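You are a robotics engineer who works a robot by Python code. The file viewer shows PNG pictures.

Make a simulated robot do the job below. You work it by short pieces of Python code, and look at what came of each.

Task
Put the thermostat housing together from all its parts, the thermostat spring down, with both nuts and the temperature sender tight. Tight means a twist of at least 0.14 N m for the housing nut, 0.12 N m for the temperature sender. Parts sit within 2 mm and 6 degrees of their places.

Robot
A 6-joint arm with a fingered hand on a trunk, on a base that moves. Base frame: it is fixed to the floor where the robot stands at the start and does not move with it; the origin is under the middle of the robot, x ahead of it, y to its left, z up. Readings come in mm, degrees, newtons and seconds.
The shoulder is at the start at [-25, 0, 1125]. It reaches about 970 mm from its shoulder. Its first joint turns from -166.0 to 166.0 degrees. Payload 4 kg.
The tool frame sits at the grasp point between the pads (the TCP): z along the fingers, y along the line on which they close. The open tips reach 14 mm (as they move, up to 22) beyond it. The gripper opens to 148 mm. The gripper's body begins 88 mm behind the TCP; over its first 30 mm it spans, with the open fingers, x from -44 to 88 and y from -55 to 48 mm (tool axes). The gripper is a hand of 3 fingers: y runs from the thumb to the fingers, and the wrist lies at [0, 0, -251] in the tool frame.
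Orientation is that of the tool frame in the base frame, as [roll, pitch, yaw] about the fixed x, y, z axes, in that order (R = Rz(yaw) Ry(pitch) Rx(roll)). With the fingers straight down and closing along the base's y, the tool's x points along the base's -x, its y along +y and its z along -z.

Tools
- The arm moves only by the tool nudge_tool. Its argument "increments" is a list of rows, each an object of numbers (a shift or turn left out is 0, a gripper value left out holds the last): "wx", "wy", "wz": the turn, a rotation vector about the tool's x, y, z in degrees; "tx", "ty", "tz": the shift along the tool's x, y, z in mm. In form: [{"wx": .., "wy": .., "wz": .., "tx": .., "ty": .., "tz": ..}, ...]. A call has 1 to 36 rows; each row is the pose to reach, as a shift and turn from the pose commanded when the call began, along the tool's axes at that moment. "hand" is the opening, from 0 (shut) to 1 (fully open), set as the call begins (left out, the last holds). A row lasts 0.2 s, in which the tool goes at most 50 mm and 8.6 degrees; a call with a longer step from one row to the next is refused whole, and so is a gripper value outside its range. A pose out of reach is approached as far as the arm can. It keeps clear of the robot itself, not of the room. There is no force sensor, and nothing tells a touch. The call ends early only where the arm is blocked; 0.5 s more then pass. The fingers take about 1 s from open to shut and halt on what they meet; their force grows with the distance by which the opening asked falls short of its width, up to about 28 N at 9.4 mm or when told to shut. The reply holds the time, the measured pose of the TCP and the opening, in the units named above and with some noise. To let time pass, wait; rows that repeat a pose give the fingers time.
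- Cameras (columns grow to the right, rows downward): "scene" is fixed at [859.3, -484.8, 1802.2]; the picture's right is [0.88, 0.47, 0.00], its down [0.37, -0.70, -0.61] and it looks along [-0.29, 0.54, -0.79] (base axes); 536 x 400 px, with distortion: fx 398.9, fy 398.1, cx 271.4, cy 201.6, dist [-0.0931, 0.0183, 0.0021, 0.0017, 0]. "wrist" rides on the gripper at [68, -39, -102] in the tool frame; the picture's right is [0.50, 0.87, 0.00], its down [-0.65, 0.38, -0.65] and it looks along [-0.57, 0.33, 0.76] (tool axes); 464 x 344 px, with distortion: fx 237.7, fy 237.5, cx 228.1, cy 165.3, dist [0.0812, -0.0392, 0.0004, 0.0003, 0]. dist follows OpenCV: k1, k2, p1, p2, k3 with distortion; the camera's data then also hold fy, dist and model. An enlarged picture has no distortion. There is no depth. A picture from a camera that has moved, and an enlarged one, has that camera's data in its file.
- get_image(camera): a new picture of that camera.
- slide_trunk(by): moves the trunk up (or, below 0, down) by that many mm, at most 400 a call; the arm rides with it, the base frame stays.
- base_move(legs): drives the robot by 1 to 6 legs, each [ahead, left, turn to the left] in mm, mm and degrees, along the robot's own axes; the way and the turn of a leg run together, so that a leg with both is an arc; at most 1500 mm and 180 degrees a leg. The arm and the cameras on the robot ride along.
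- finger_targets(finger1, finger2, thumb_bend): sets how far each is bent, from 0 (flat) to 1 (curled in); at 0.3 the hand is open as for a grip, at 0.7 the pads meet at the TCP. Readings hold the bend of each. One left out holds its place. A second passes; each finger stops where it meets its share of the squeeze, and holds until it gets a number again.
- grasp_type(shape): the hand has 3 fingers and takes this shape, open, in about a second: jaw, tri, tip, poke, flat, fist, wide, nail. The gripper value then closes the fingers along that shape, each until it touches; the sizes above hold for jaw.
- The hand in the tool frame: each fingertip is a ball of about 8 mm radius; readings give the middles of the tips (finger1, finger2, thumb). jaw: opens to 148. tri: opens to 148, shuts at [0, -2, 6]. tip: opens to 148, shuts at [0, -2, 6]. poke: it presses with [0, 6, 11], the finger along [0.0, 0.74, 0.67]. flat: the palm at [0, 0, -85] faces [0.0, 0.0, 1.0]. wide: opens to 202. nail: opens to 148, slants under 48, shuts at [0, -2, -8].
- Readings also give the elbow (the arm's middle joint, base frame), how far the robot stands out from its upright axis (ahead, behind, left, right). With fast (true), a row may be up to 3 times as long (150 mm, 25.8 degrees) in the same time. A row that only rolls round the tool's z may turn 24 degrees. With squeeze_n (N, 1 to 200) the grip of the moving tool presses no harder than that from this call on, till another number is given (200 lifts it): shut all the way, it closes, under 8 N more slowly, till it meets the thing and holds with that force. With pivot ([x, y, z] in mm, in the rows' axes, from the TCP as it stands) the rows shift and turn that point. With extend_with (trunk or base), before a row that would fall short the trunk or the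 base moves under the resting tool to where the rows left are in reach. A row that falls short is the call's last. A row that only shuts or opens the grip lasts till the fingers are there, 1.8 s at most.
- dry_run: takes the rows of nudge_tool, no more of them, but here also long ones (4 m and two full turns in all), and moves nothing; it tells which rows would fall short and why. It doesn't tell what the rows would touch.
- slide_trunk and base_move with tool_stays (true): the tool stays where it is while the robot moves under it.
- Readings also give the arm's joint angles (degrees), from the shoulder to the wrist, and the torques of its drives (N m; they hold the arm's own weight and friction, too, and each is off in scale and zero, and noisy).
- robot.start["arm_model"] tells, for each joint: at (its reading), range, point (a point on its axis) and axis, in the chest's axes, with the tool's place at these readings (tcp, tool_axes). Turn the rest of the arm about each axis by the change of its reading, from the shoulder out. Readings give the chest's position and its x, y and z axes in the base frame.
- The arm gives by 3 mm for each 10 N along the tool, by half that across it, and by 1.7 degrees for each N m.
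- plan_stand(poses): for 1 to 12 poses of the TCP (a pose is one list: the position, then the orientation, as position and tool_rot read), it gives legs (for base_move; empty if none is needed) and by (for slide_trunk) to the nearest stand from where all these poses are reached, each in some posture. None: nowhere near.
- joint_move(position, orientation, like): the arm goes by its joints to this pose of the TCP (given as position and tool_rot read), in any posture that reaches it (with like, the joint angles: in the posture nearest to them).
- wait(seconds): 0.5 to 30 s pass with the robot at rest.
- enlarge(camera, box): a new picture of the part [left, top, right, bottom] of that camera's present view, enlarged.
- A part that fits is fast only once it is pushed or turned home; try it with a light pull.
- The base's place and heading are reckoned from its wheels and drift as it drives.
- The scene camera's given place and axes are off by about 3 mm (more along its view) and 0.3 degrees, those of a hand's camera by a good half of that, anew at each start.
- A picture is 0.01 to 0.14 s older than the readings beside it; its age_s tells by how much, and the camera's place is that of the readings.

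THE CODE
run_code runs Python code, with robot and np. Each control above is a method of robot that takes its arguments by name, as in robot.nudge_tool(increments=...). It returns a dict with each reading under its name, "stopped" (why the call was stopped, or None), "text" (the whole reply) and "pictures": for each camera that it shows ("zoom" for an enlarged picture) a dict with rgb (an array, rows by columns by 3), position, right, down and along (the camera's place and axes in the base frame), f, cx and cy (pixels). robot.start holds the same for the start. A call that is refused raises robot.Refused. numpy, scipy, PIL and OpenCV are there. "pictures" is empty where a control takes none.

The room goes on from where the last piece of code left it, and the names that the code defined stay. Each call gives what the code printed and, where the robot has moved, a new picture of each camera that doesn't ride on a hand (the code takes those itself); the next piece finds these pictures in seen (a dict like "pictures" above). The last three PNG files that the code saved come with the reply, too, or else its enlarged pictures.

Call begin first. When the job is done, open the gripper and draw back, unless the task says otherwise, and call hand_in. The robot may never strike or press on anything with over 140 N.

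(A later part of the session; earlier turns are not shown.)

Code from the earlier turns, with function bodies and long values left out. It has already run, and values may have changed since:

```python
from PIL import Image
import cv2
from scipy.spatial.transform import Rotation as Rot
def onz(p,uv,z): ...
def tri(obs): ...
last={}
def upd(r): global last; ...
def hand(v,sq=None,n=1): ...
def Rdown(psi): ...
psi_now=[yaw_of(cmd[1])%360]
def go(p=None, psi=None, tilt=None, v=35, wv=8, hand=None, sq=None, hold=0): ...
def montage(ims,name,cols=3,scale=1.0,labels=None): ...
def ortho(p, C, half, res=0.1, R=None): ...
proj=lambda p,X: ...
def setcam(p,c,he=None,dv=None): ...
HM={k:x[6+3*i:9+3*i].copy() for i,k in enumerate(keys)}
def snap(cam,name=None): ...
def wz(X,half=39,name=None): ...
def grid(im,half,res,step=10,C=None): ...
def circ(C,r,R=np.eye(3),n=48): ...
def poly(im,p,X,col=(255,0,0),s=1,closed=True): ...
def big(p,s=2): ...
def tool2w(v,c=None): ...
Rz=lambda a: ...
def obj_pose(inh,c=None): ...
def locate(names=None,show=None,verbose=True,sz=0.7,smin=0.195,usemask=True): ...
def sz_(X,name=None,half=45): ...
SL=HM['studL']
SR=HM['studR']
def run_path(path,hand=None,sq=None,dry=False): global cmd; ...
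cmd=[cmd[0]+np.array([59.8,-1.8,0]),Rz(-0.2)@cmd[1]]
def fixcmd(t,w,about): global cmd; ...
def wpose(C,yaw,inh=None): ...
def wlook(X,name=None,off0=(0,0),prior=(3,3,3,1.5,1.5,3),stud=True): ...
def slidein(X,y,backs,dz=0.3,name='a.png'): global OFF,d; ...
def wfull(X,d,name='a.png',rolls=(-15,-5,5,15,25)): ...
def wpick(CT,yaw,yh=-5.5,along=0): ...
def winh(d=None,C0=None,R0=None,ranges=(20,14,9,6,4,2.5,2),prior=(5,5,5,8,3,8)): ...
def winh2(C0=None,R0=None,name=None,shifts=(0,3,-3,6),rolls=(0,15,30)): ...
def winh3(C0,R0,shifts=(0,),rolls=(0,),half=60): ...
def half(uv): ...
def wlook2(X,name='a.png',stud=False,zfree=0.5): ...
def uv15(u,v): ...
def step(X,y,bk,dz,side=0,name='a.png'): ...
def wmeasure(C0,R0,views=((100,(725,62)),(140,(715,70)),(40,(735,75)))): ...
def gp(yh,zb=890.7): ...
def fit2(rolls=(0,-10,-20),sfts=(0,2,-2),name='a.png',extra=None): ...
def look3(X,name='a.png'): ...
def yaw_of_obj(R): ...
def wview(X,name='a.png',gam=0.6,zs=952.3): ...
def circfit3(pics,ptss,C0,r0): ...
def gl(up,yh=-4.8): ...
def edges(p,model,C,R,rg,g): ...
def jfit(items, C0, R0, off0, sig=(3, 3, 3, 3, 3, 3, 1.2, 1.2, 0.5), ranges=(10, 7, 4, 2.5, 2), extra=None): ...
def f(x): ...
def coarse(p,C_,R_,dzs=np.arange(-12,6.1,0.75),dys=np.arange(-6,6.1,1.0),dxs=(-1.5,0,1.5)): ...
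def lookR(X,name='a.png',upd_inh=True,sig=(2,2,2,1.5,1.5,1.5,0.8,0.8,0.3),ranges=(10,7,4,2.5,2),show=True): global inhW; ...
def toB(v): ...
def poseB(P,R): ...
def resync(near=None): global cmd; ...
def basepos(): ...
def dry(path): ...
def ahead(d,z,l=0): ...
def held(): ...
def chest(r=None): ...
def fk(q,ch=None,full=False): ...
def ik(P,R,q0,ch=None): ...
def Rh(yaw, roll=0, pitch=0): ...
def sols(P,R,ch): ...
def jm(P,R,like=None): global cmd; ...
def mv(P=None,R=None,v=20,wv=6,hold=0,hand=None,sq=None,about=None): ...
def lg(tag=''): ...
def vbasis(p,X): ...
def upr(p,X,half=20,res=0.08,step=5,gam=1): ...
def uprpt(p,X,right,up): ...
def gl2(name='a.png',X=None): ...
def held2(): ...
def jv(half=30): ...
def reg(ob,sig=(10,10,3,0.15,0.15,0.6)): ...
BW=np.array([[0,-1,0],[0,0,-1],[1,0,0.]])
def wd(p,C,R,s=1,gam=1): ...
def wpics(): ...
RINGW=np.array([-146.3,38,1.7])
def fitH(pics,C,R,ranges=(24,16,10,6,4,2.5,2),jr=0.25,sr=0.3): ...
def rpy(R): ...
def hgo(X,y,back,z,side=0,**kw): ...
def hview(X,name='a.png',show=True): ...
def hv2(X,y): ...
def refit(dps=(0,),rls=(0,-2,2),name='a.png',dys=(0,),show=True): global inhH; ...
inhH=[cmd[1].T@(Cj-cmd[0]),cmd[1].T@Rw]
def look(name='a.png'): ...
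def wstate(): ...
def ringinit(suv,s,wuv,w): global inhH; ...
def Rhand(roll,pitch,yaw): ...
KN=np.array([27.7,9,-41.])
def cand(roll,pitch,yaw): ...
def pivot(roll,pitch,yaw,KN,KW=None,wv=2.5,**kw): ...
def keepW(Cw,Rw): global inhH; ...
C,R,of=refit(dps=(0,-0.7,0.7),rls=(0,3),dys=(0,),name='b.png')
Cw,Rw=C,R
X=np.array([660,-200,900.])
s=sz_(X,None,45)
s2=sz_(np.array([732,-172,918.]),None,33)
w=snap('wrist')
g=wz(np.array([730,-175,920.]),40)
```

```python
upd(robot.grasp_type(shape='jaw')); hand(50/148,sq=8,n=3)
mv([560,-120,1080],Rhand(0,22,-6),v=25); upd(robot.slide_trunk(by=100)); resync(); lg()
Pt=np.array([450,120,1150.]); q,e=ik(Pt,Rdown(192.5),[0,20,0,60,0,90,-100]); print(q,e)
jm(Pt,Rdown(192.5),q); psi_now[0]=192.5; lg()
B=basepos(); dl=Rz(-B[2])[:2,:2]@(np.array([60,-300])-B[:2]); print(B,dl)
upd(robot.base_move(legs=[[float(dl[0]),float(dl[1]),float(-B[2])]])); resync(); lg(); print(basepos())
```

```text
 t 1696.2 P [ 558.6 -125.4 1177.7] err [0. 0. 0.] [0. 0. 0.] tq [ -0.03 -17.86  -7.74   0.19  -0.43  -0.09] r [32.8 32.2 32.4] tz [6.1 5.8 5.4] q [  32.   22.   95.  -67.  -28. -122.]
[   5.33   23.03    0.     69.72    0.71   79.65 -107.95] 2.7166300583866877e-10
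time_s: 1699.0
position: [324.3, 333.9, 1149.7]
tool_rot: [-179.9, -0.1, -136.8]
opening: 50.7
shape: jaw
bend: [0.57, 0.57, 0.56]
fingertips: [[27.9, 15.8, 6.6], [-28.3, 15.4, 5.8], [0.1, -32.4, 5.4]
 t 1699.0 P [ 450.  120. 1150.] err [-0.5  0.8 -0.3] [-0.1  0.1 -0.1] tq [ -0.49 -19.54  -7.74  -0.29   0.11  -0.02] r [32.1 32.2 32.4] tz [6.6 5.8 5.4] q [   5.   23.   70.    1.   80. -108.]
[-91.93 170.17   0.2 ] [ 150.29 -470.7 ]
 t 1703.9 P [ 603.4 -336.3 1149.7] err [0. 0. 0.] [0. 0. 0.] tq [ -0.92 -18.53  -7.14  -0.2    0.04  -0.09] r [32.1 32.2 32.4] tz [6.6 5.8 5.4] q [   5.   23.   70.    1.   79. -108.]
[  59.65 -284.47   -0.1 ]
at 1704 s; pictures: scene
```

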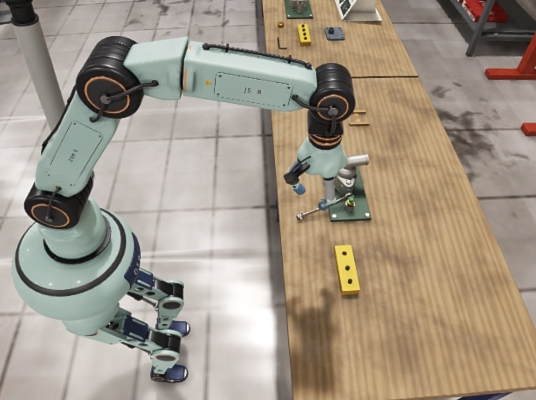

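```python
hand(110/148,n=1); go([630,-200,1030],192.5,v=25,hold=2); lg()
w=snap('wrist'); im=big(w,2)
for k,X in HM.items():
    u=proj(w,X)[0]*2; cv2.circle(im,(int(u[0]),int(u[1])),3,(255,0,0),-1); cv2.putText(im,k,(int(u[0])+4,int(u[1])),0,0.4,(255,255,0),1)
Image.fromarray(im).save('b.png')
LM=['studR','studL','bNR','bFR','bNL']; V1=[wz(HM[k],39) for k in LM]
montage([upr(p,HM[k],20,0.125) for p,k in zip(V1,LM)],'a.png',5)
```

```text
t 1707.4 P [ 630. -200. 1030.] err [-1.5  2.4  0.3] [ 0.1 -0.2  0.2] tq [ -1.44 -20.86  -7.1   -0.16   0.03  -0.11] r [63.1 61.9 62.7] tz [6.5 6.5 6.2] q [ -9.  32.  74.  -1.  66. -94.]
at 1707 s; pictures: scene, b.png, a.png
```

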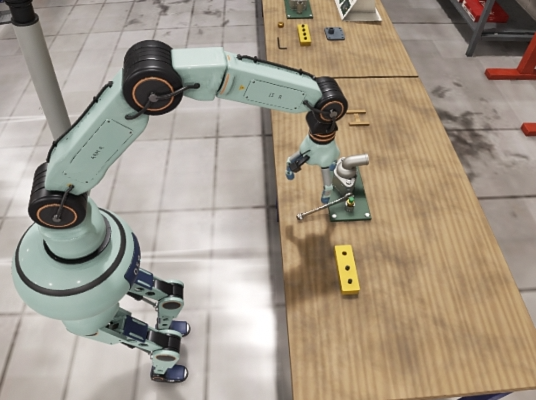

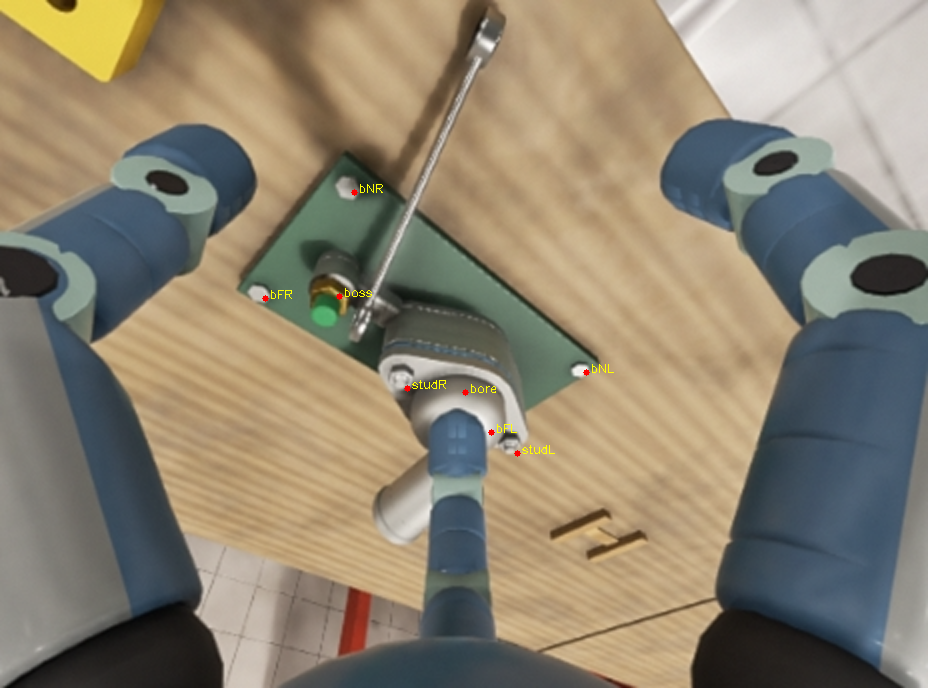

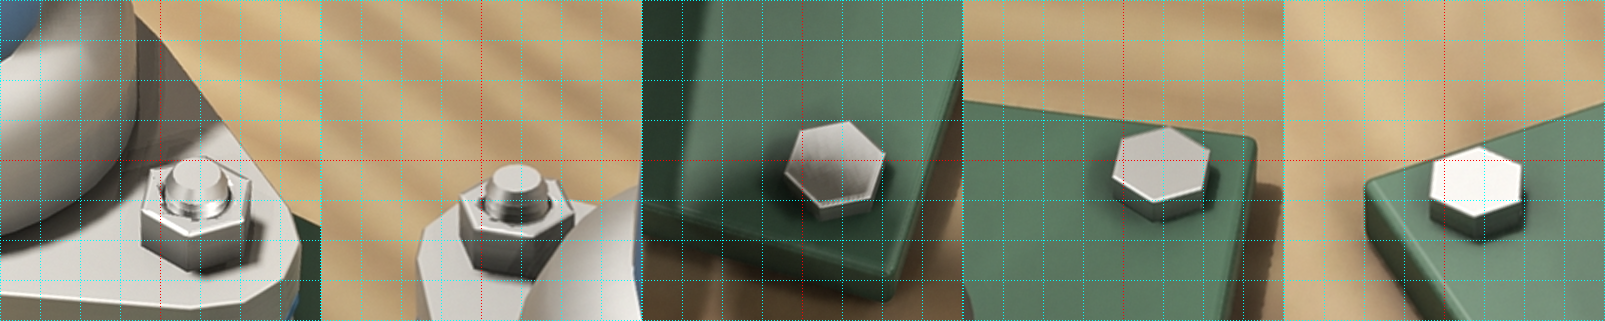

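```python
ob=[(p,HM[k],uprpt(p,HM[k],*o)) for p,k,o in zip(V1,LM,[(4.5,-2),(4.4,-2.25),(4.1,-0.6),(4.75,-0.6),(4.0,-2.75)])]
d=reg(ob); fixcmd(d[:3],d[3:],cmd[0].copy()); OFF=np.zeros(3)
go([630,-200,1000],192.5,hold=2); dd=locate(['studR','studL','bNR','bFR','bNL'],smin=0.2)
s=sz_(np.array([660,-190,905.]),None,42); pj=wz(np.array([735,-172,922.]),35); pr_=wz(np.array([588,-204,890.]),35); w=snap('wrist')
montage([s,pj,pr_,w],'a.png',2,1.4)
```

```text
d [-1.3   3.66  1.51 -0.01  0.02  0.34] res [-0.01  0.2  -0.05 -0.06 -0.05 -0.09  0.08 -0.    0.02 -0.02]
   studR [0.42 1.52 0.  ] 0.24 True
   studL [-0.04  1.27  0.  ] 0.21 True
   bNR [2.   1.29 0.  ] -84.68 False
   bFR [0.91 1.66 0.  ] 112.87 True
   bNL [0.14 1.31 0.  ] 107.76 True
offset [-0.56 -1.29  0.06  0.05  0.06 -0.15] n 4 rms 0.058
at 1708 s; pictures: scene, a.png
```

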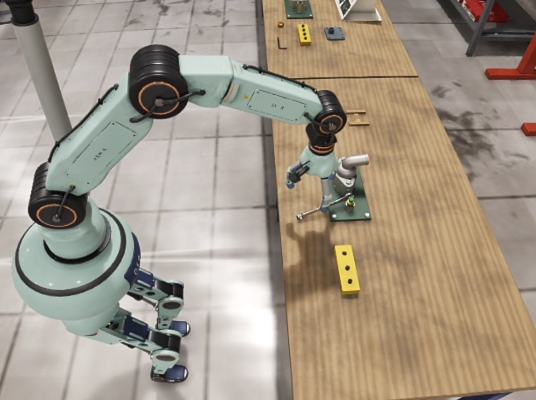

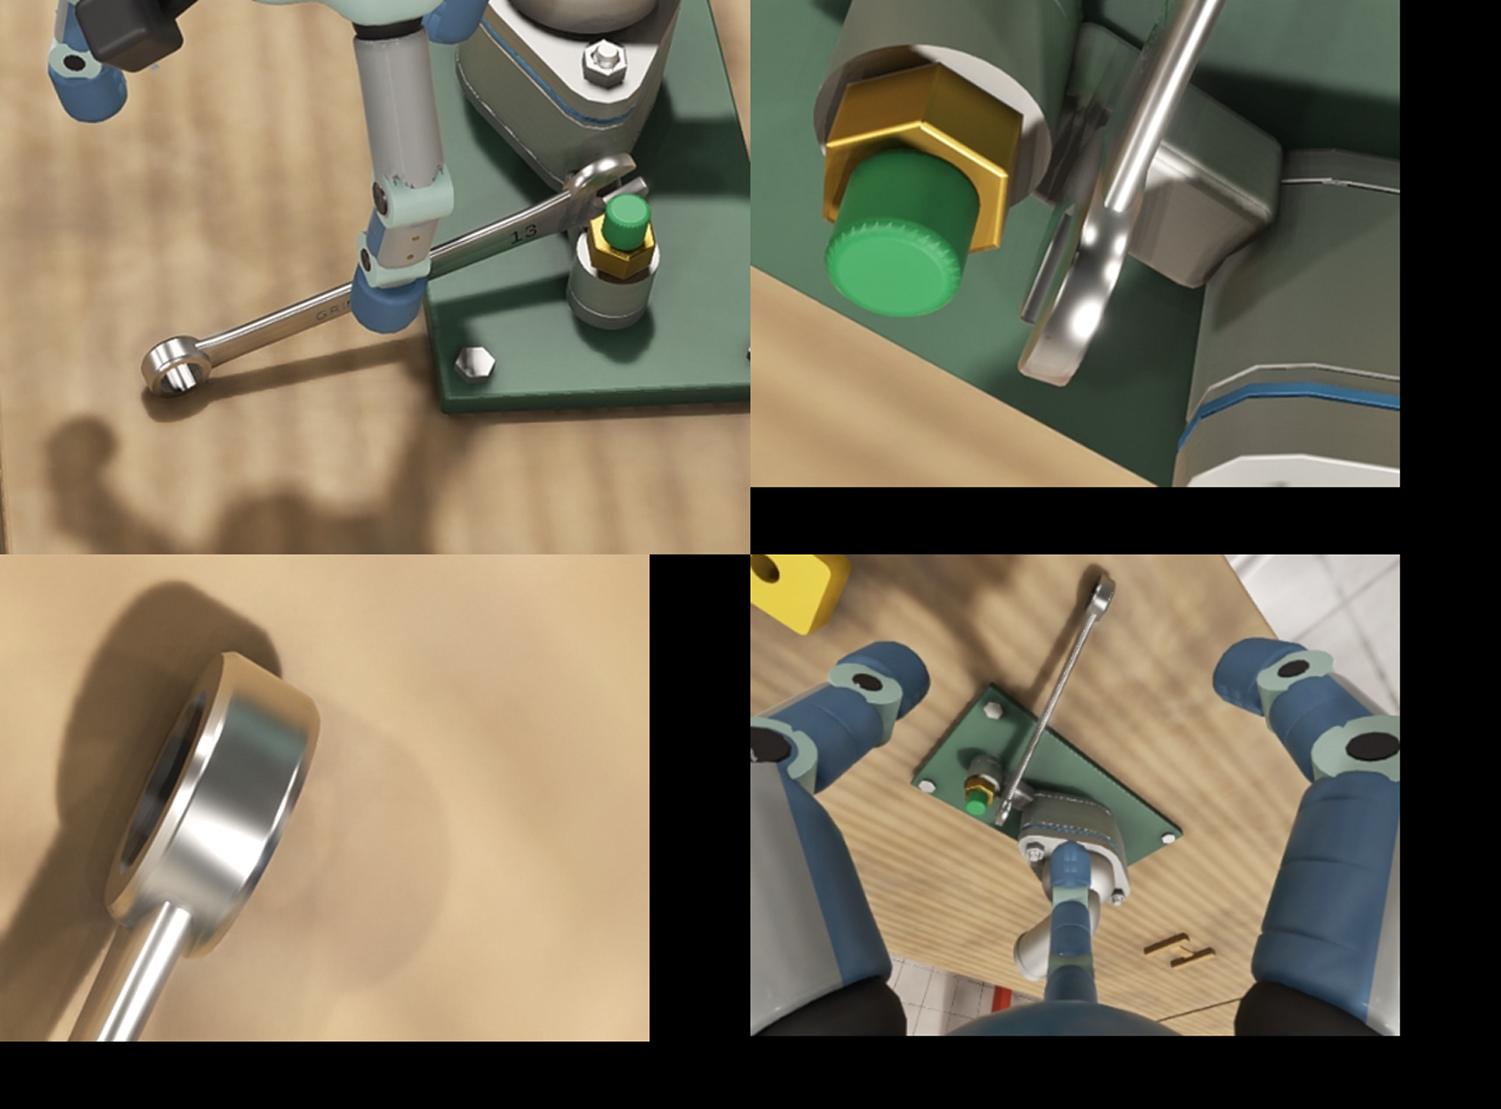

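```python
fixcmd(np.array([-0.3,-0.7,0]),np.zeros(3),cmd[0].copy()); dv_=np.r_[-0.26,-0.6,0,0,0,0]
def recam(p): return setcam(p,(cmd[0].copy(),cmd[1].copy()),None,dv_)
pj,pr_=recam(pj),recam(pr_)
A,e=tri([(s,(125.7,261.4)),(pr_,(151.4,178))]); print('ring',A,e,onz(pr_,(151.4,178),890.3))
N,e=tri([(s,(567/1.4,187/1.4)),(pj,((1118-750)/1.4,205/1.4))]); print('neck top',N,e)
Tp,e=tri([(s,(628/1.4,162/1.4)),(pj,((1045-750)/1.4,375/1.4))]); print('tip',Tp,e)
A=onz(pr_,(151.4,178),890.3); Nc=N-[0,0,8.5]; u=(Nc-A)/np.linalg.norm(Nc-A); print(u,np.linalg.norm(Nc-A),np.degrees(np.arctan2(u[1],u[0])),np.degrees(np.arcsin(u[2])))
def wframe(u,n):
    n=n-u*(n@u); n/=np.linalg.norm(n); return np.c_[u,np.cross(n,u),n]@Rz(14.6)
Rw=wframe(u,np.array([u[1],-u[0],0])); Cw=A+4.3*Rw[:,2]-Rw@RINGW; print(Cw)
montage([wd(s,Cw,Rw),wd(pj,Cw,Rw),wd(pr_,Cw,Rw)],'a.png',3)
```

```text
ring [ 594.23 -212.17  892.06] [0.24, 0.24] [ 594.17 -211.81  890.3 ]
neck top [ 721.86 -175.01  927.55] [0.56, 0.56]
tip [ 741.85 -169.74  933.98] [0.51, 0.51]
[0.94 0.27 0.21] 135.96401532980096 16.07995236100657 12.20656868223678
[ 736.83 -173.4   922.36]
at 1708 s; pictures: a.png
```

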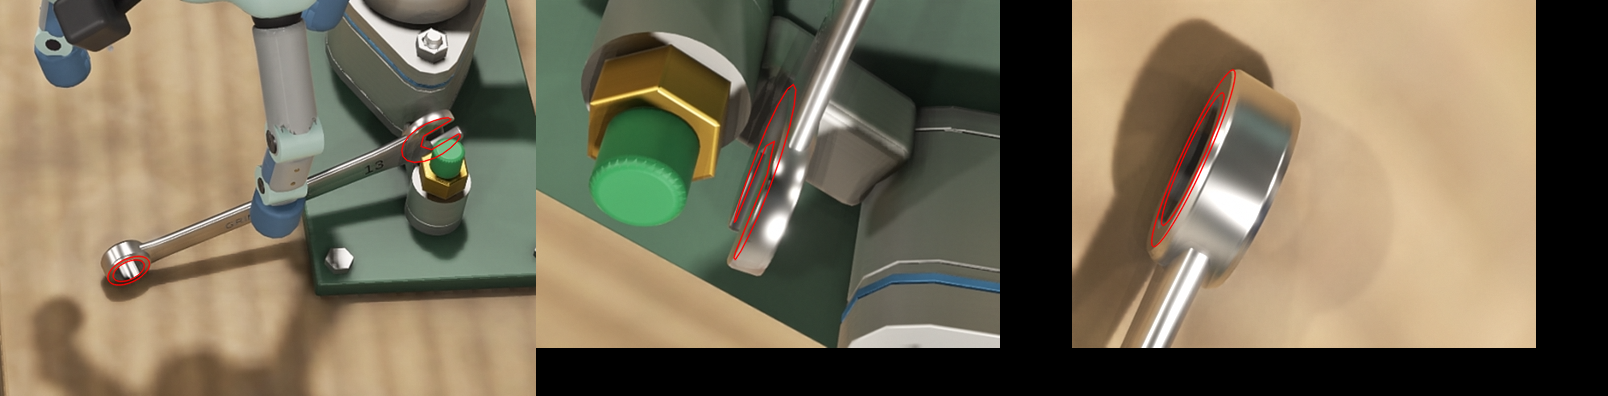

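```python
Ah=Rw@Rz(-14.6); u=Ah[:,0]; nn=Ah[:,2]; Rg=np.c_[-u,-nn,np.cross(u,nn)]; G=A+51*u; print(G,rpy(Rg))
hand(45/148,sq=10,n=3); upd(robot.finger_targets(finger1=0.64,finger2=0.64,thumb_bend=0.56)); print(last['bend'],last['fingertips'])
def gpos(yh,zh): return G-Rg@np.array([0,yh,zh])
mv(gpos(-10,50),Rg,v=15,hold=1); mv(gpos(-10,24),v=8,hold=2); lg(); keepW(Cw,Rw)
def glook(name='a.png'):
    X=tool2w([0,0,6]); s=sz_(X,None,33); g=wz(X,75); a=big(g,1); C,R=obj_pose(inhH); Ax=R@Rz(-14.6)
    poly(a,g,np.array([[-60,6.2,-2.6],[-138,6.2,-2.6],[-138,-6.2,-2.6],[-60,-6.2,-2.6]])@Ax.T+C,(255,0,0))
    montage([s,a,snap('wrist')],name,3)
glook()
```

```text
[ 642.07 -198.01  901.08] [-180.     12.21 -163.92]
[0.64, 0.64, 0.56] [[16.7, 10.5, 5.5], [-16.6, 8.5, 6.4], [0.2, -33.7, 6.2]]
 t 1713.9 P [ 634.4 -189.8  924.5] err [ 1.7 -2.1 -0.9] [-0.4  0.1 -0.4] tq [ -1.57 -20.95  -6.01  -0.19  -0.25  -0.07] r [19.7 18.6 33.7] tz [5.5 6.4 6.2] q [ -9.  34.  91.   0.  35. -98.]
at 1714 s; pictures: scene, a.png
```

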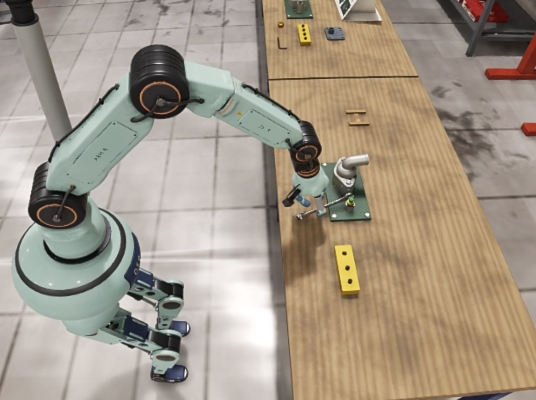

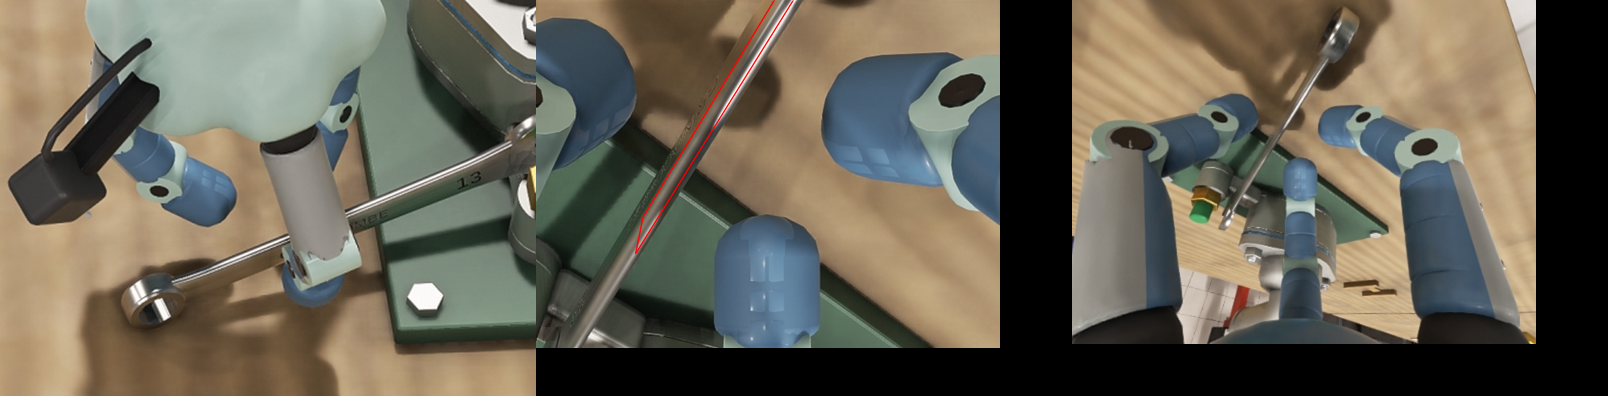

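```python
mv(gpos(-10,5),v=5,hold=1); mv(gpos(-3,5),v=2.5,hold=2); lg(); keepW(Cw,Rw); glook()
```

```text
t 1716.1 P [ 640.2 -195.4  906. ] err [-0.1 -2.9  0.3] [-0.3  0.1 -0.3] tq [ -1.63 -20.72  -5.99  -0.28  -0.2   -0.05] r [19.7 18.6 33.7] tz [5.5 6.4 6.2] q [ -8.  36.  91.   1.  33. -99.]
at 1716 s; pictures: scene, a.png
```

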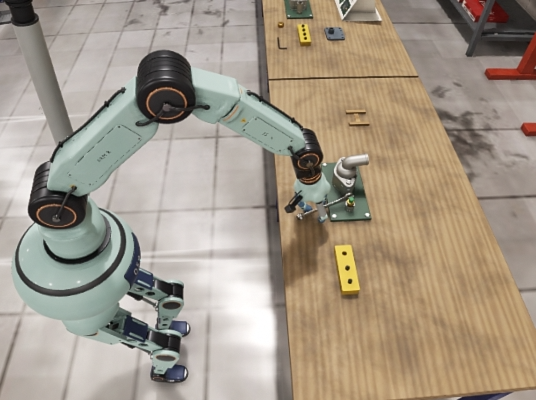

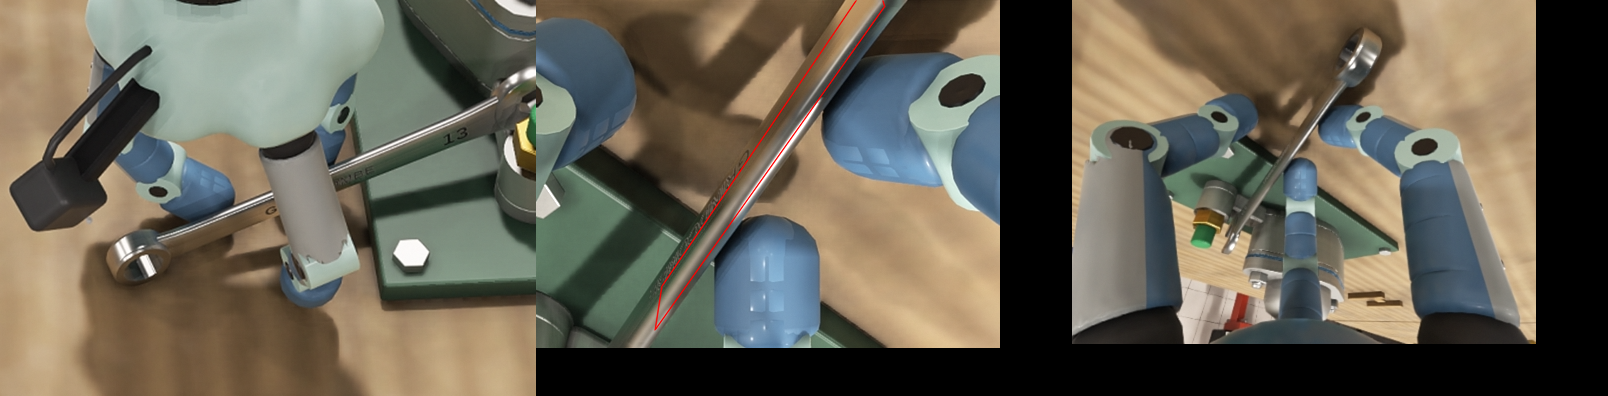

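```python
mv(gpos(-2,5),v=2,hold=1); keepW(Cw,Rw)
upd(robot.finger_targets(thumb_bend=0.66)); print(last['bend'],last['fingertips']); glook('b.png')
upd(robot.finger_targets(thumb_bend=0.73)); print(last['bend'],last['fingertips']); lg(); glook()
```

```text
[0.64, 0.64, 0.66] [[16.7, 10.5, 5.5], [-16.6, 8.5, 6.4], [0.7, -16.2, 5.1]]
[0.63, 0.63, 0.7] [[16.3, 11.2, 6.9], [-17.6, 10.6, 6.4], [-0.2, -4.7, 5.1]]
 t 1719.4 P [ 640.5 -196.4  906. ] err [ 0.3 -2.2 -0.6] [-0.4  0.1 -0.4] tq [ -1.45 -20.54  -6.51  -0.18  -0.15  -0.1 ] r [19.8 20.5  4.7] tz [6.9 6.4 5.1] q [ -8.  36.  91.   1.  33. -99.]
at 1719 s; pictures: scene, b.png, a.png
```

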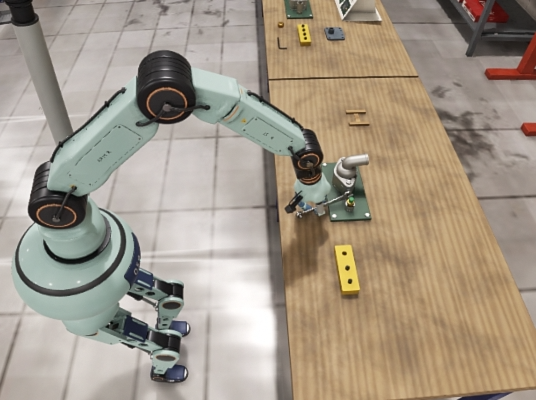

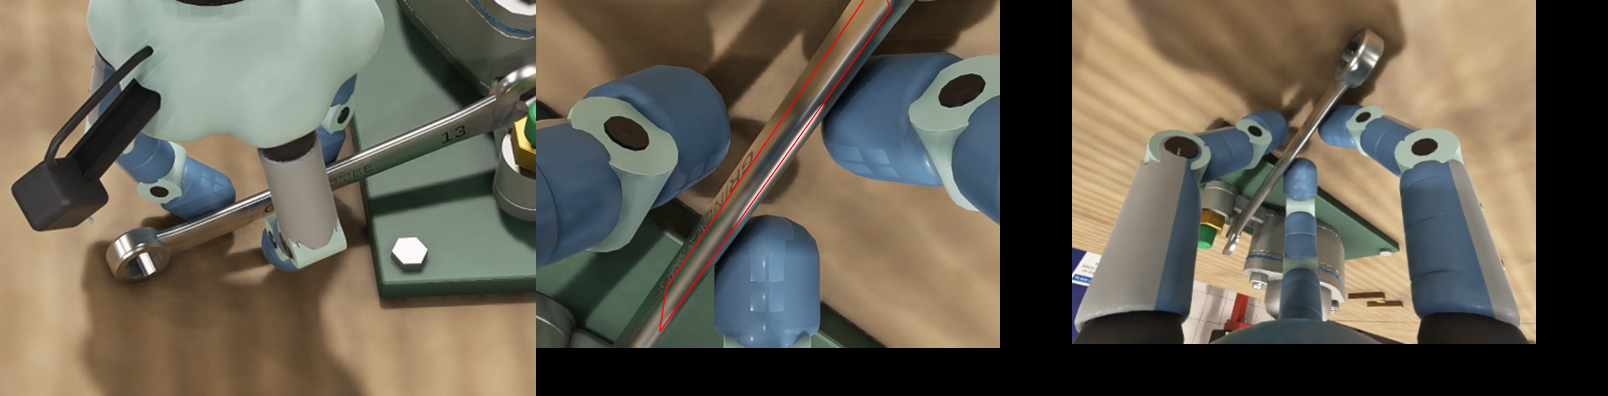

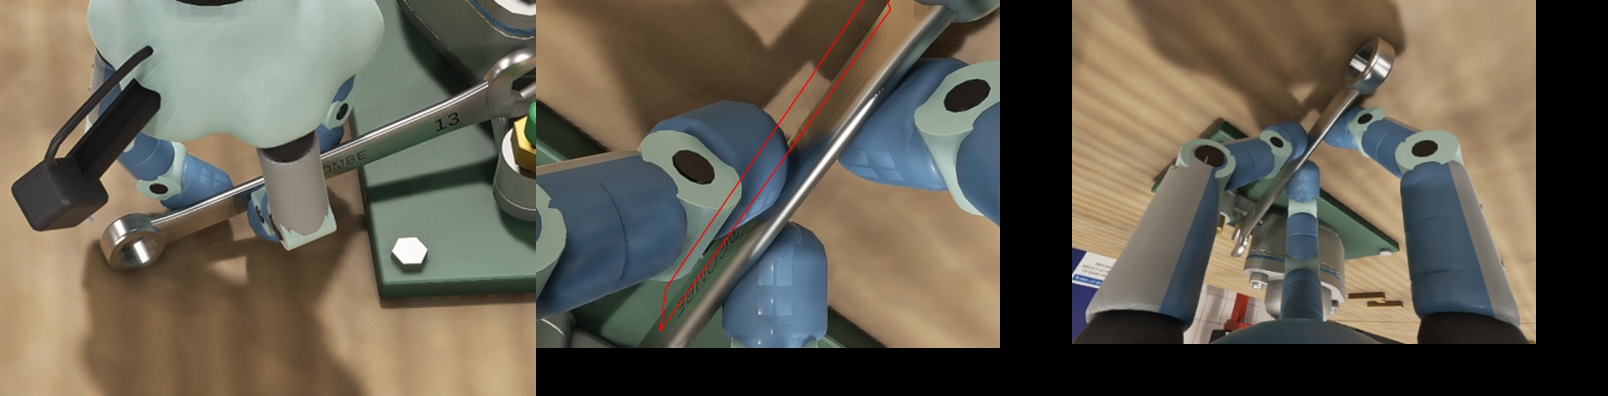

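```python
P=cmd[0].copy(); mv(P+[-2,0,10],v=3,hold=1); lg(); glook('b.png')
mv(P+[-25,-8,45],v=8,hold=1); lg(); glook()
```

```text
t 1720.7 P [ 638.5 -196.4  916. ] err [ 0.2 -3.2 -2.1] [-0.4  0.1 -0.4] tq [ -1.22 -21.06  -6.31  -0.11  -0.19  -0.11] r [19.  20.5  4.7] tz [7.  6.4 5.1] q [ -8.  35.  91.   1.  34. -99.]
 t 1722.4 P [ 615.5 -204.4  951. ] err [ 2.  -3.4 -1.3] [-0.4  0.1 -0.4] tq [ -1.41 -19.35  -6.86  -0.12  -0.16  -0.11] r [19.  20.5  4.7] tz [7.  6.4 5.1] q [ -7.  29.  96.   1.  35. -99.]
at 1722 s; pictures: scene, b.png, a.png
```

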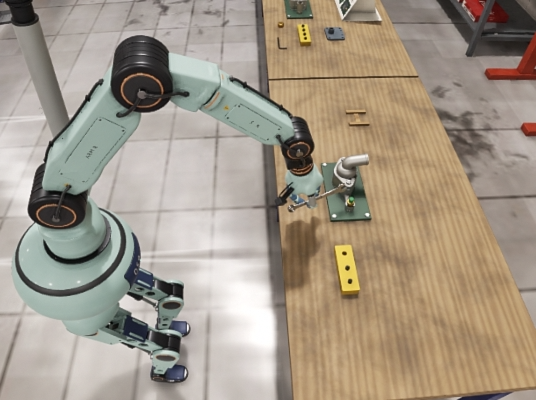

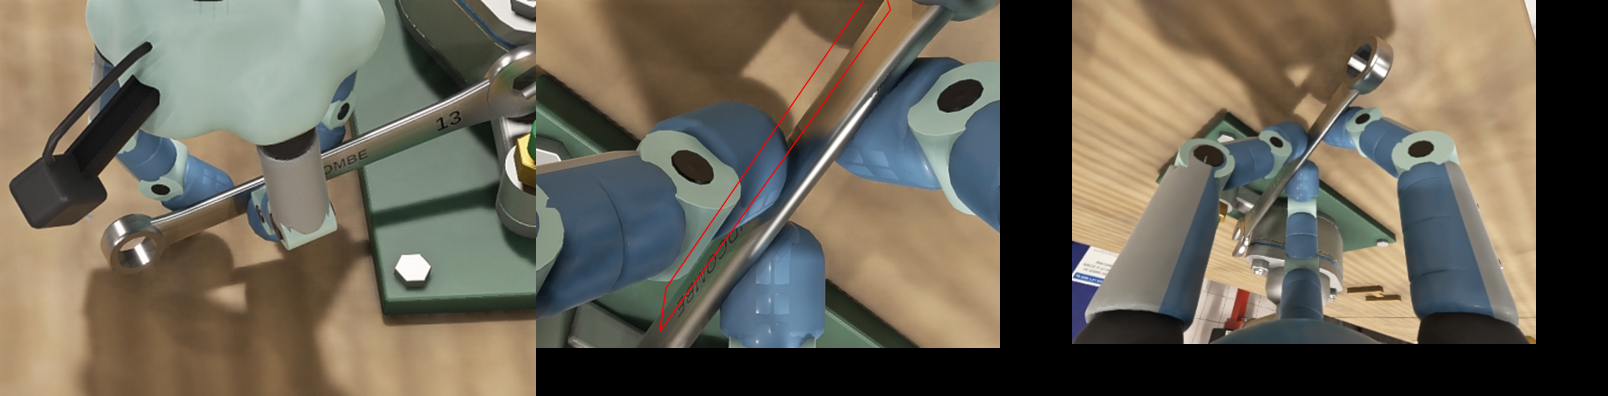

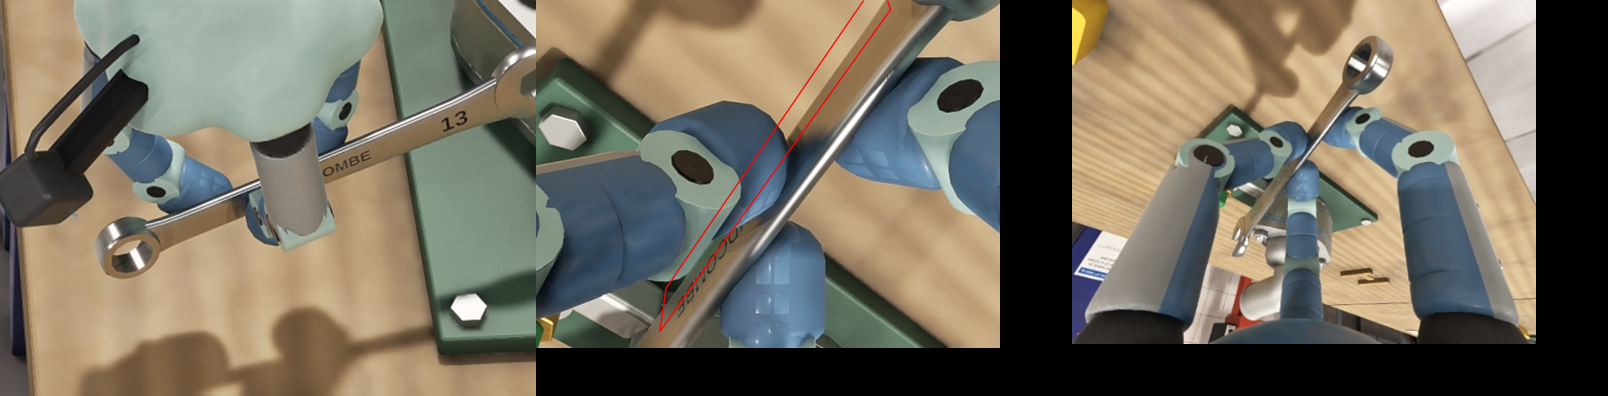

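```python
Q=Rot.from_euler('x',15,degrees=True).as_matrix(); c_=np.array([0,-2,5.]); print(Q@[0,-1,0])
inhH=[c_+[0,3.5,0]+Q@(inhH[0]-c_),Q@inhH[1]]
C,R,of=refit(dps=(0,-1.5,1.5),rls=(0,4,-4),dys=(0,)); print(cmd[1].T@R@Rz(-14.6))
```

```text
[ 0.   -0.97 -0.26]
  [ 710.15 -176.51  969.66] [ 80.91 -26.25  18.79] [-0.24  1.51  0.2 ] (291, 0.3)
  [ 711.18 -176.54  967.49] [ 79.93 -26.75  18.42] [ 0.34  0.37 -0.13] (247, 0.38)
  [ 710.06 -176.49  969.36] [ 80.69 -26.53  19.26] [-0.08  0.43 -0.58] (253, 0.41)
inh [-100.39    0.56    2.6 ] [50.75 -2.13  1.44]
[[-1.   -0.01 -0.01]
 [ 0.01  0.14 -0.99]
 [ 0.01 -0.99 -0.14]]
at 1722 s; pictures: a.png
```

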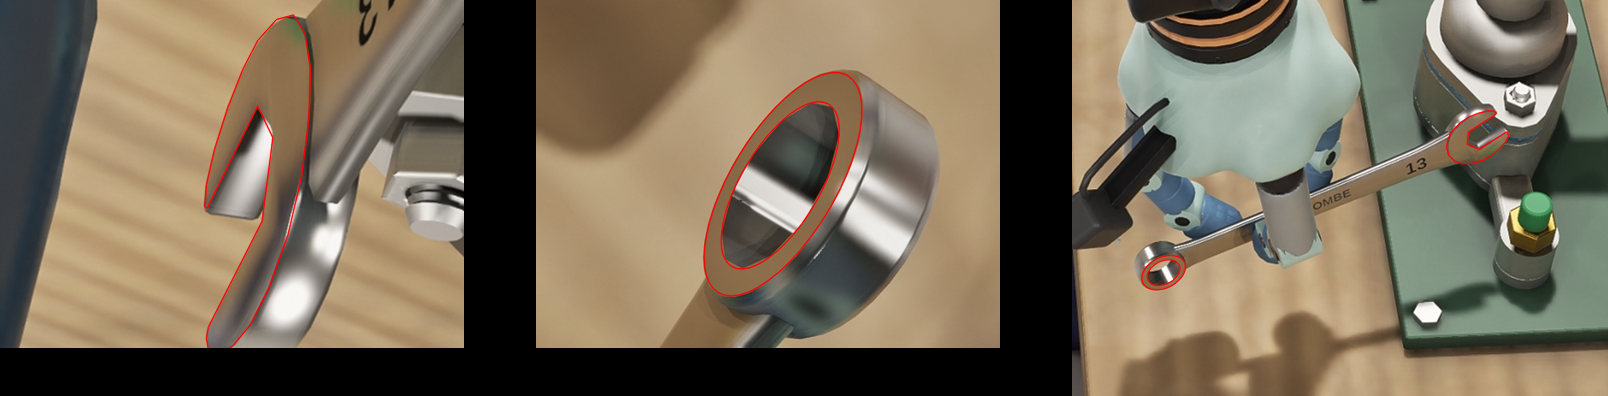

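```python
np.set_printoptions(precision=0); ch=chest()
def hp(X,y,back,z,side=0): return wpose(np.array([X[0],X[1],z])-back*Rz(y)[:,0]+side*Rz(y)[:,1]+OFF,y,inhH)
for y,bk,z in ((89,60,1100),(89,30,960),(89,0,948),(74,0,948),(59,0,948),(29,0,948)):
    P,R=hp(SR,y,bk,z); print(y,P,rpy(R@BW),sols(P,R,ch))
for da,db in ((100,400),(150,300),(200,400),(200,500)):
  for y in (6,-24):
    P,R=hp(SL,y,0,948); print('L',da,db,y,P,rpy(R@BW),sols(P,R,(ch[0]+[da,db,0],ch[1])))
np.set_printoptions(precision=2)
```

```text
89 [ 708. -295. 1100.] [  0.   8. -15.] [array([ -8.,  25.,   0., 118.,  28., -56., 166.]), array([  -8.,   25.,    0.,  118., -152.,   56.,  -14.])]
89 [ 708. -265.  960.] [  0.   8. -15.] [array([-11.,  45.,   0., 113.,  28., -70., 172.]), array([ -11.,   45.,    0.,  113., -152.,   70.,   -8.])]
89 [ 709. -235.  948.] [  0.   8. -15.] [array([-15.,  47.,   0., 111.,  32., -71., 171.]), array([ -15.,   47.,    0.,  111., -148.,   71.,   -9.])]
74 [ 685. -224.  948.] [  0.   8. -30.] [array([-23.,  49.,   0., 106.,  56., -74., 164.]), array([ -23.,   49.,    0.,  106., -124.,   74.,  -16.])]
59 [ 665. -207.  948.] [  0.   8. -45.] [array([ -29.,   53.,    0.,   96., -103.,   79.,  -25.]), array([-29.,  53.,   0.,  96.,  77., -79., 155.])]
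29 [ 640. -161.  948.] [  0.   8. -75.] [array([-33.,  68.,   0.,  58., -74., 101., -44.]), array([ -33.,   68.,    0.,   58.,  106., -101.,  136.])]
L 100 400 6 [639. -31. 948.] [  0.   8. -98.] [array([-10.,  54.,   0.,  89., -70.,  93., -26.]), array([-10.,  54.,   0.,  89., 110., -93., 154.])]
L 100 400 -24 [661.  16. 948.] [   0.    8. -128.] [array([ -8.,  74.,   0.,  42., -54., 122., -42.]), array([  -8.,   74.,    0.,   42.,  126., -122.,  138.])]
L 150 300 6 [639. -31. 948.] [  0.   8. -98.] [array([-22.,  53.,   0.,  94., -61.,  97., -21.]), array([-22.,  53.,   0.,  94., 119., -97., 159.])]
L 150 300 -24 [661.  16. 948.] [   0.    8. -128.] [array([-17.,  68.,   0.,  55., -42., 123., -29.]), array([ -17.,   68.,    0.,   55.,  138., -123.,  151.])]
L 200 400 6 [639. -31. 948.] [  0.   8. -98.] [array([-13.,  47.,   0., 111., -68.,  89., -12.]), array([-13.,  47.,   0., 111., 112., -89., 168.])]
L 200 400 -24 [661.  16. 948.] [   0.    8. -128.] [array([ -9.,  58.,   0.,  79., -45., 108., -23.]), array([  -9.,   58.,    0.,   79.,  135., -108.,  157.])]
L 200 500 6 [639. -31. 948.] [  0.   8. -98.] [array([ -0.,  46.,   0., 113., -80.,  84., -12.]), array([ -0.,  46.,   0., 113., 100., -84., 168.])]
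L 200 500 -24 [661.  16. 948.] [   0.    8. -128.] [array([  0.,  57.,   0.,  82., -53., 103., -26.]), array([   0.,   57.,    0.,   82.,  127., -103.,  154.])]
at 1722 s; pictures: none, as the robot has not moved
```

```python
mv([630,-260,1060],v=20,hold=1); lg()
P1,R1=hp(SR,89,90,1080); q0=np.array(last['joint angles']); q1,e=ik(P1,R1,[-8,25,0,118,-152,56,-14]); print(P1,q1,e)
def jpath(q0,q1,P1,R1,n):
    Pa,Ra=fk(q0); Pb,Rb=fk(q1); path=[]
    for k in np.linspace(0,1,n+1)[1:]:
        P,R=fk(q0+(q1-q0)*k); Rc0=Rot.from_rotvec((1-k)*Rot.from_matrix(cmd[1]@Ra.T).as_rotvec()).as_matrix()
        path.append((P+(1-k)*(cmd[0]-Pa),Rc0@R))
    return path
path=jpath(q0,q1,P1,R1,34)
for P,R in path[::4]: print(P.round(0),(P+R@inhH[0]).round(0))
print(max(np.degrees(Rot.from_matrix(a[1].T@b[1]).magnitude()) for a,b in zip(path[:-1],path[1:])),dry(path))
```

```text
t 1724.3 P [ 630. -260. 1060.] err [ 0.8 -3.2  0.1] [-0.3  0.1 -0.3] tq [ -1.34 -18.41  -7.44  -0.2   -0.34  -0.02] r [19.  20.5  4.7] tz [7.  6.4 5.1] q [  -1.   22.   87.    3.   51. -106.]
[ 707.21 -324.55 1080.18] [  -3.72   27.19    0.    118.84 -157.45   57.28   -9.92] 4.272508883658819e-13
[ 623. -276. 1052.] [ 719. -248. 1067.]
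[ 602. -338. 1033.] [ 699. -310. 1036.]
[ 594. -393. 1032.] [ 690. -365. 1028.]
[ 599. -435. 1044.] [ 694. -404. 1037.]
[ 617. -459. 1063.] [ 709. -420. 1056.]
[ 643. -461. 1081.] [ 729. -410. 1075.]
[ 671. -441. 1093.] [ 746. -374. 1089.]
[ 695. -399. 1095.] [ 753. -317. 1092.]
[ 707. -341. 1085.] [ 742. -247. 1084.]
3.879548202416045 every row is in reach
at 1724 s; pictures: scene
```

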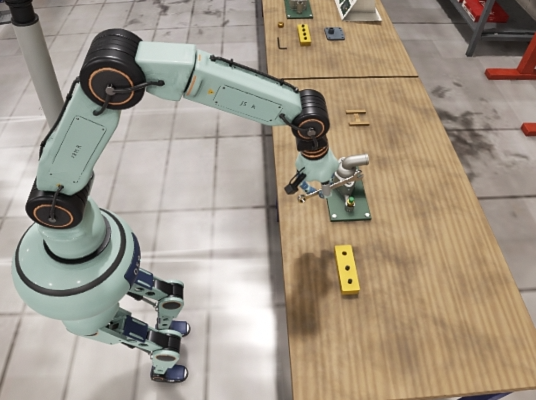

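```python
run_path(path); mv(P1,R1,hold=1); lg()
hgo(SR,89,60,1000,v=15,hold=2); lg()
C,R,of=refit(dps=(0,-1.5,1.5),rls=(0,4,-4),dys=(0,)); print(cmd[1].T@R@Rz(-14.6))
```

```text
t 1732.1 P [ 707.2 -324.6 1080.2] err [-0.6 -2.3 -0.8] [-0.1  0.3 -0.3] tq [ -1.06 -18.07  -5.45  -0.35   1.28  -0.05] r [21.6 21.5  4.9] tz [6.  7.1 3.6] q [  -3.   27.  119. -157.   57.  -10.]
 t 1733.8 P [ 707.7 -294.5 1000.2] err [ 0.2 -3.6 -0.5] [-0.1  0.2 -0.4] tq [ -0.87 -19.52  -4.68  -0.42   1.19  -0.03] r [21.6 21.5  4.9] tz [6.  7.1 3.6] q [  -7.   39.  116. -155.   66.   -8.]
  [ 736.37 -197.8   997.27] [ 0.08  1.91 88.93] [-0.15  0.35  0.08] (211, 0.53)
  [ 736.   -198.44 1000.41] [ 2.19 -0.04 88.67] [-1.08 -0.22 -0.04] (200, 0.49)
  [ 737.88 -197.2   996.86] [ 2.1   0.97 89.01] [ 1.23 -0.19  0.14] (208, 0.54)
inh [-100.84    3.31    2.65] [50.09 -4.23  0.58]
[[-1.   -0.01 -0.04]
 [ 0.04  0.15 -0.99]
 [ 0.01 -0.99 -0.15]]
at 1734 s; pictures: scene, a.png
```

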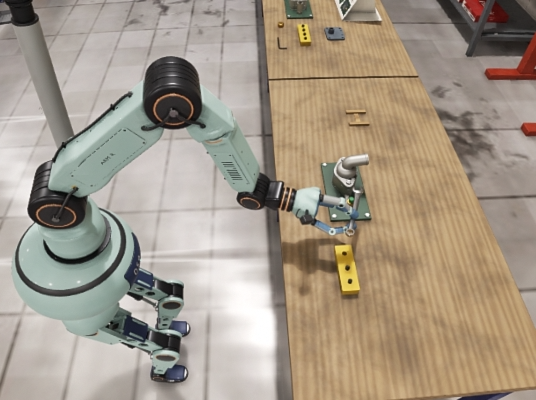

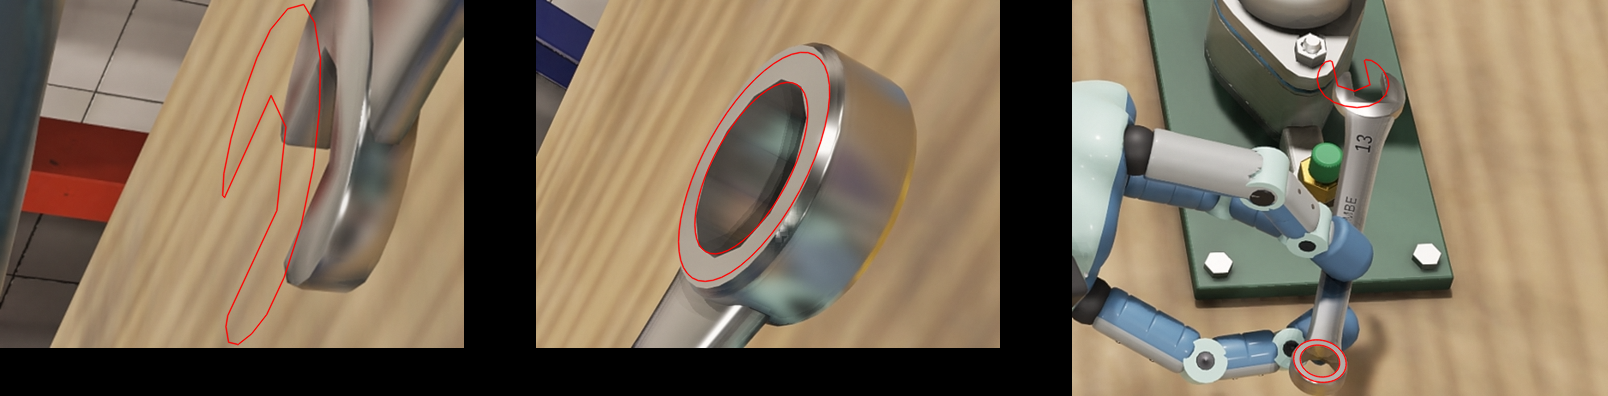

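```python
inhH[0]=inhH[0]+[0,0,2]
C,R,of=refit(dps=(0,1.5),rls=(0,4,-4),dys=(-2,-3.5)); print(cmd[1].T@R@Rz(-14.6))
```

```text
[ 741.12 -200.18  994.46] [ 0.25  3.56 85.87] [-2.74  1.21  0.69] (253, 0.41)
  [ 743.36 -200.59  994.53] [ 0.12  3.27 85.6 ] [-1.01  0.61  0.81] (264, 0.52)
  [ 742.09 -200.37  994.51] [ 0.34  3.38 85.76] [-1.96  0.86  0.86] (248, 0.46)
inh [-99.78   5.34   8.2 ] [50.58 -5.3  -2.52]
[[-1.   -0.06 -0.07]
 [ 0.06  0.15 -0.99]
 [ 0.07 -0.99 -0.15]]
at 1734 s; pictures: a.png
```

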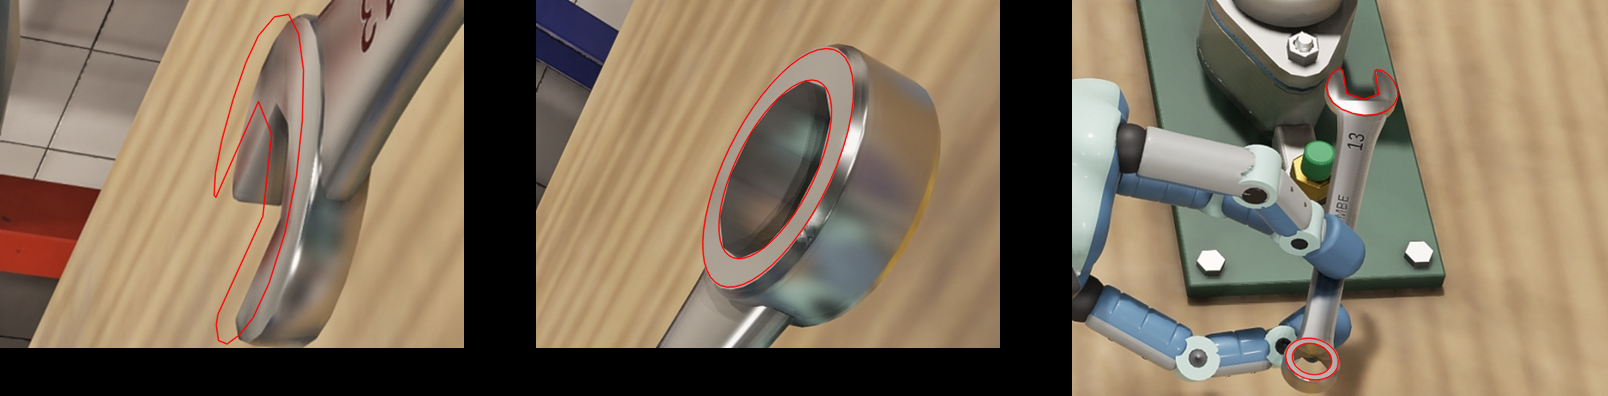

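```python
inhH[0]=inhH[0]+[0,0.5,0.5]
C,R,of=refit(dps=(0.5,1.0),rls=(0,2,-2),dys=(0,-0.5)); print(cmd[1].T@R@Rz(-14.6))
```

```text
[ 741.39 -200.38  992.66] [ 0.34  4.17 85.87] [-2.46  1.45 -0.72] (300, 0.33)
  [ 741.38 -200.38  992.66] [ 0.35  4.17 85.87] [-2.48  1.42 -0.7 ] (300, 0.33)
  [ 741.39 -200.37  992.66] [ 0.34  4.17 85.87] [-2.46  1.45 -0.71] (300, 0.34)
inh [-99.65   7.08   8.77] [50.54 -5.18 -2.22]
[[-0.99 -0.06 -0.08]
 [ 0.07  0.16 -0.99]
 [ 0.07 -0.99 -0.15]]
at 1734 s; pictures: a.png
```

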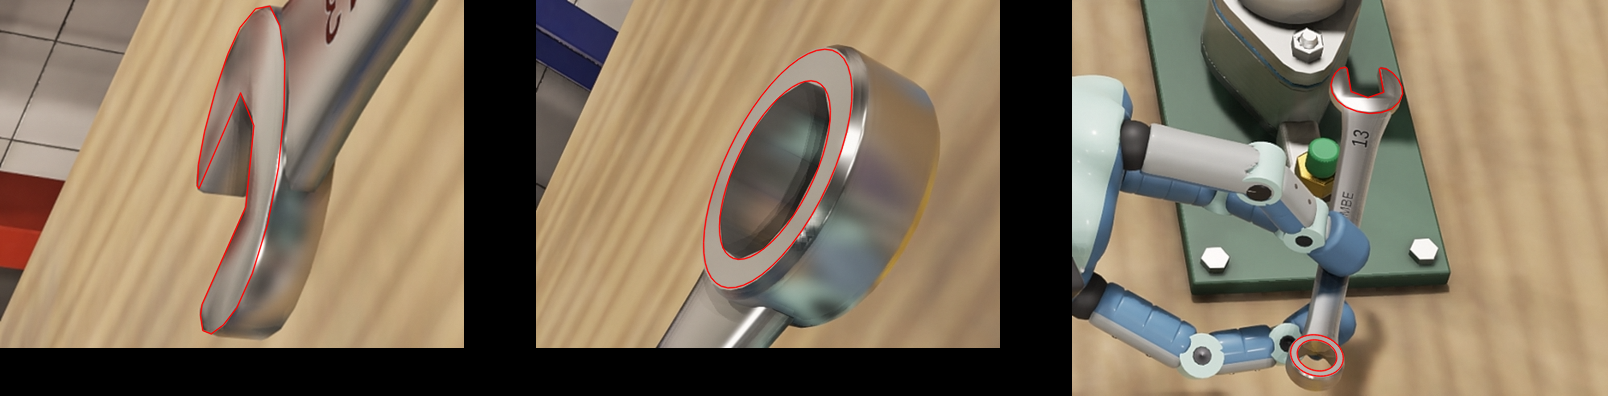

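```python
OFF=np.array([-2,1,-0.3])
def hv3(X,y,name='a.png',zs=948.6):
    C,R=obj_pose(inhH); M=np.r_[(C[:2]+X[:2]+OFF[:2])/2,949]
    p=wz(M,34); s=sz_(M-OFF,None,33)
    a=wd(p,C,R); poly(a,p,circ(X+OFF,3),(0,255,0)); 
    o=grid(ortho(s,np.r_[X[:2],zs]-6*Rz(y)[:,0],28,0.07,Rz(y)),28,0.07,4)
    montage([upr(dict(p,rgb=a),M,24,0.06,step=0),o],name,2); return p,s
hgo(SR,89,45,975,v=8,wv=3); hgo(SR,89,28,953,v=6,hold=2); lg(); p,s=hv3(SR,89)
```

```text
t 1736.5 P [ 706.7 -261.5  953. ] err [-0.9 -2.4 -1.4] [-0.2  0.1 -0.4] tq [ -1.12 -21.13  -3.84  -0.35   1.25  -0.02] r [21.6 21.5  4.9] tz [6.  7.1 3.6] q [  -9.   45.  114. -158.   70.   -2.]
at 1737 s; pictures: scene, a.png
```

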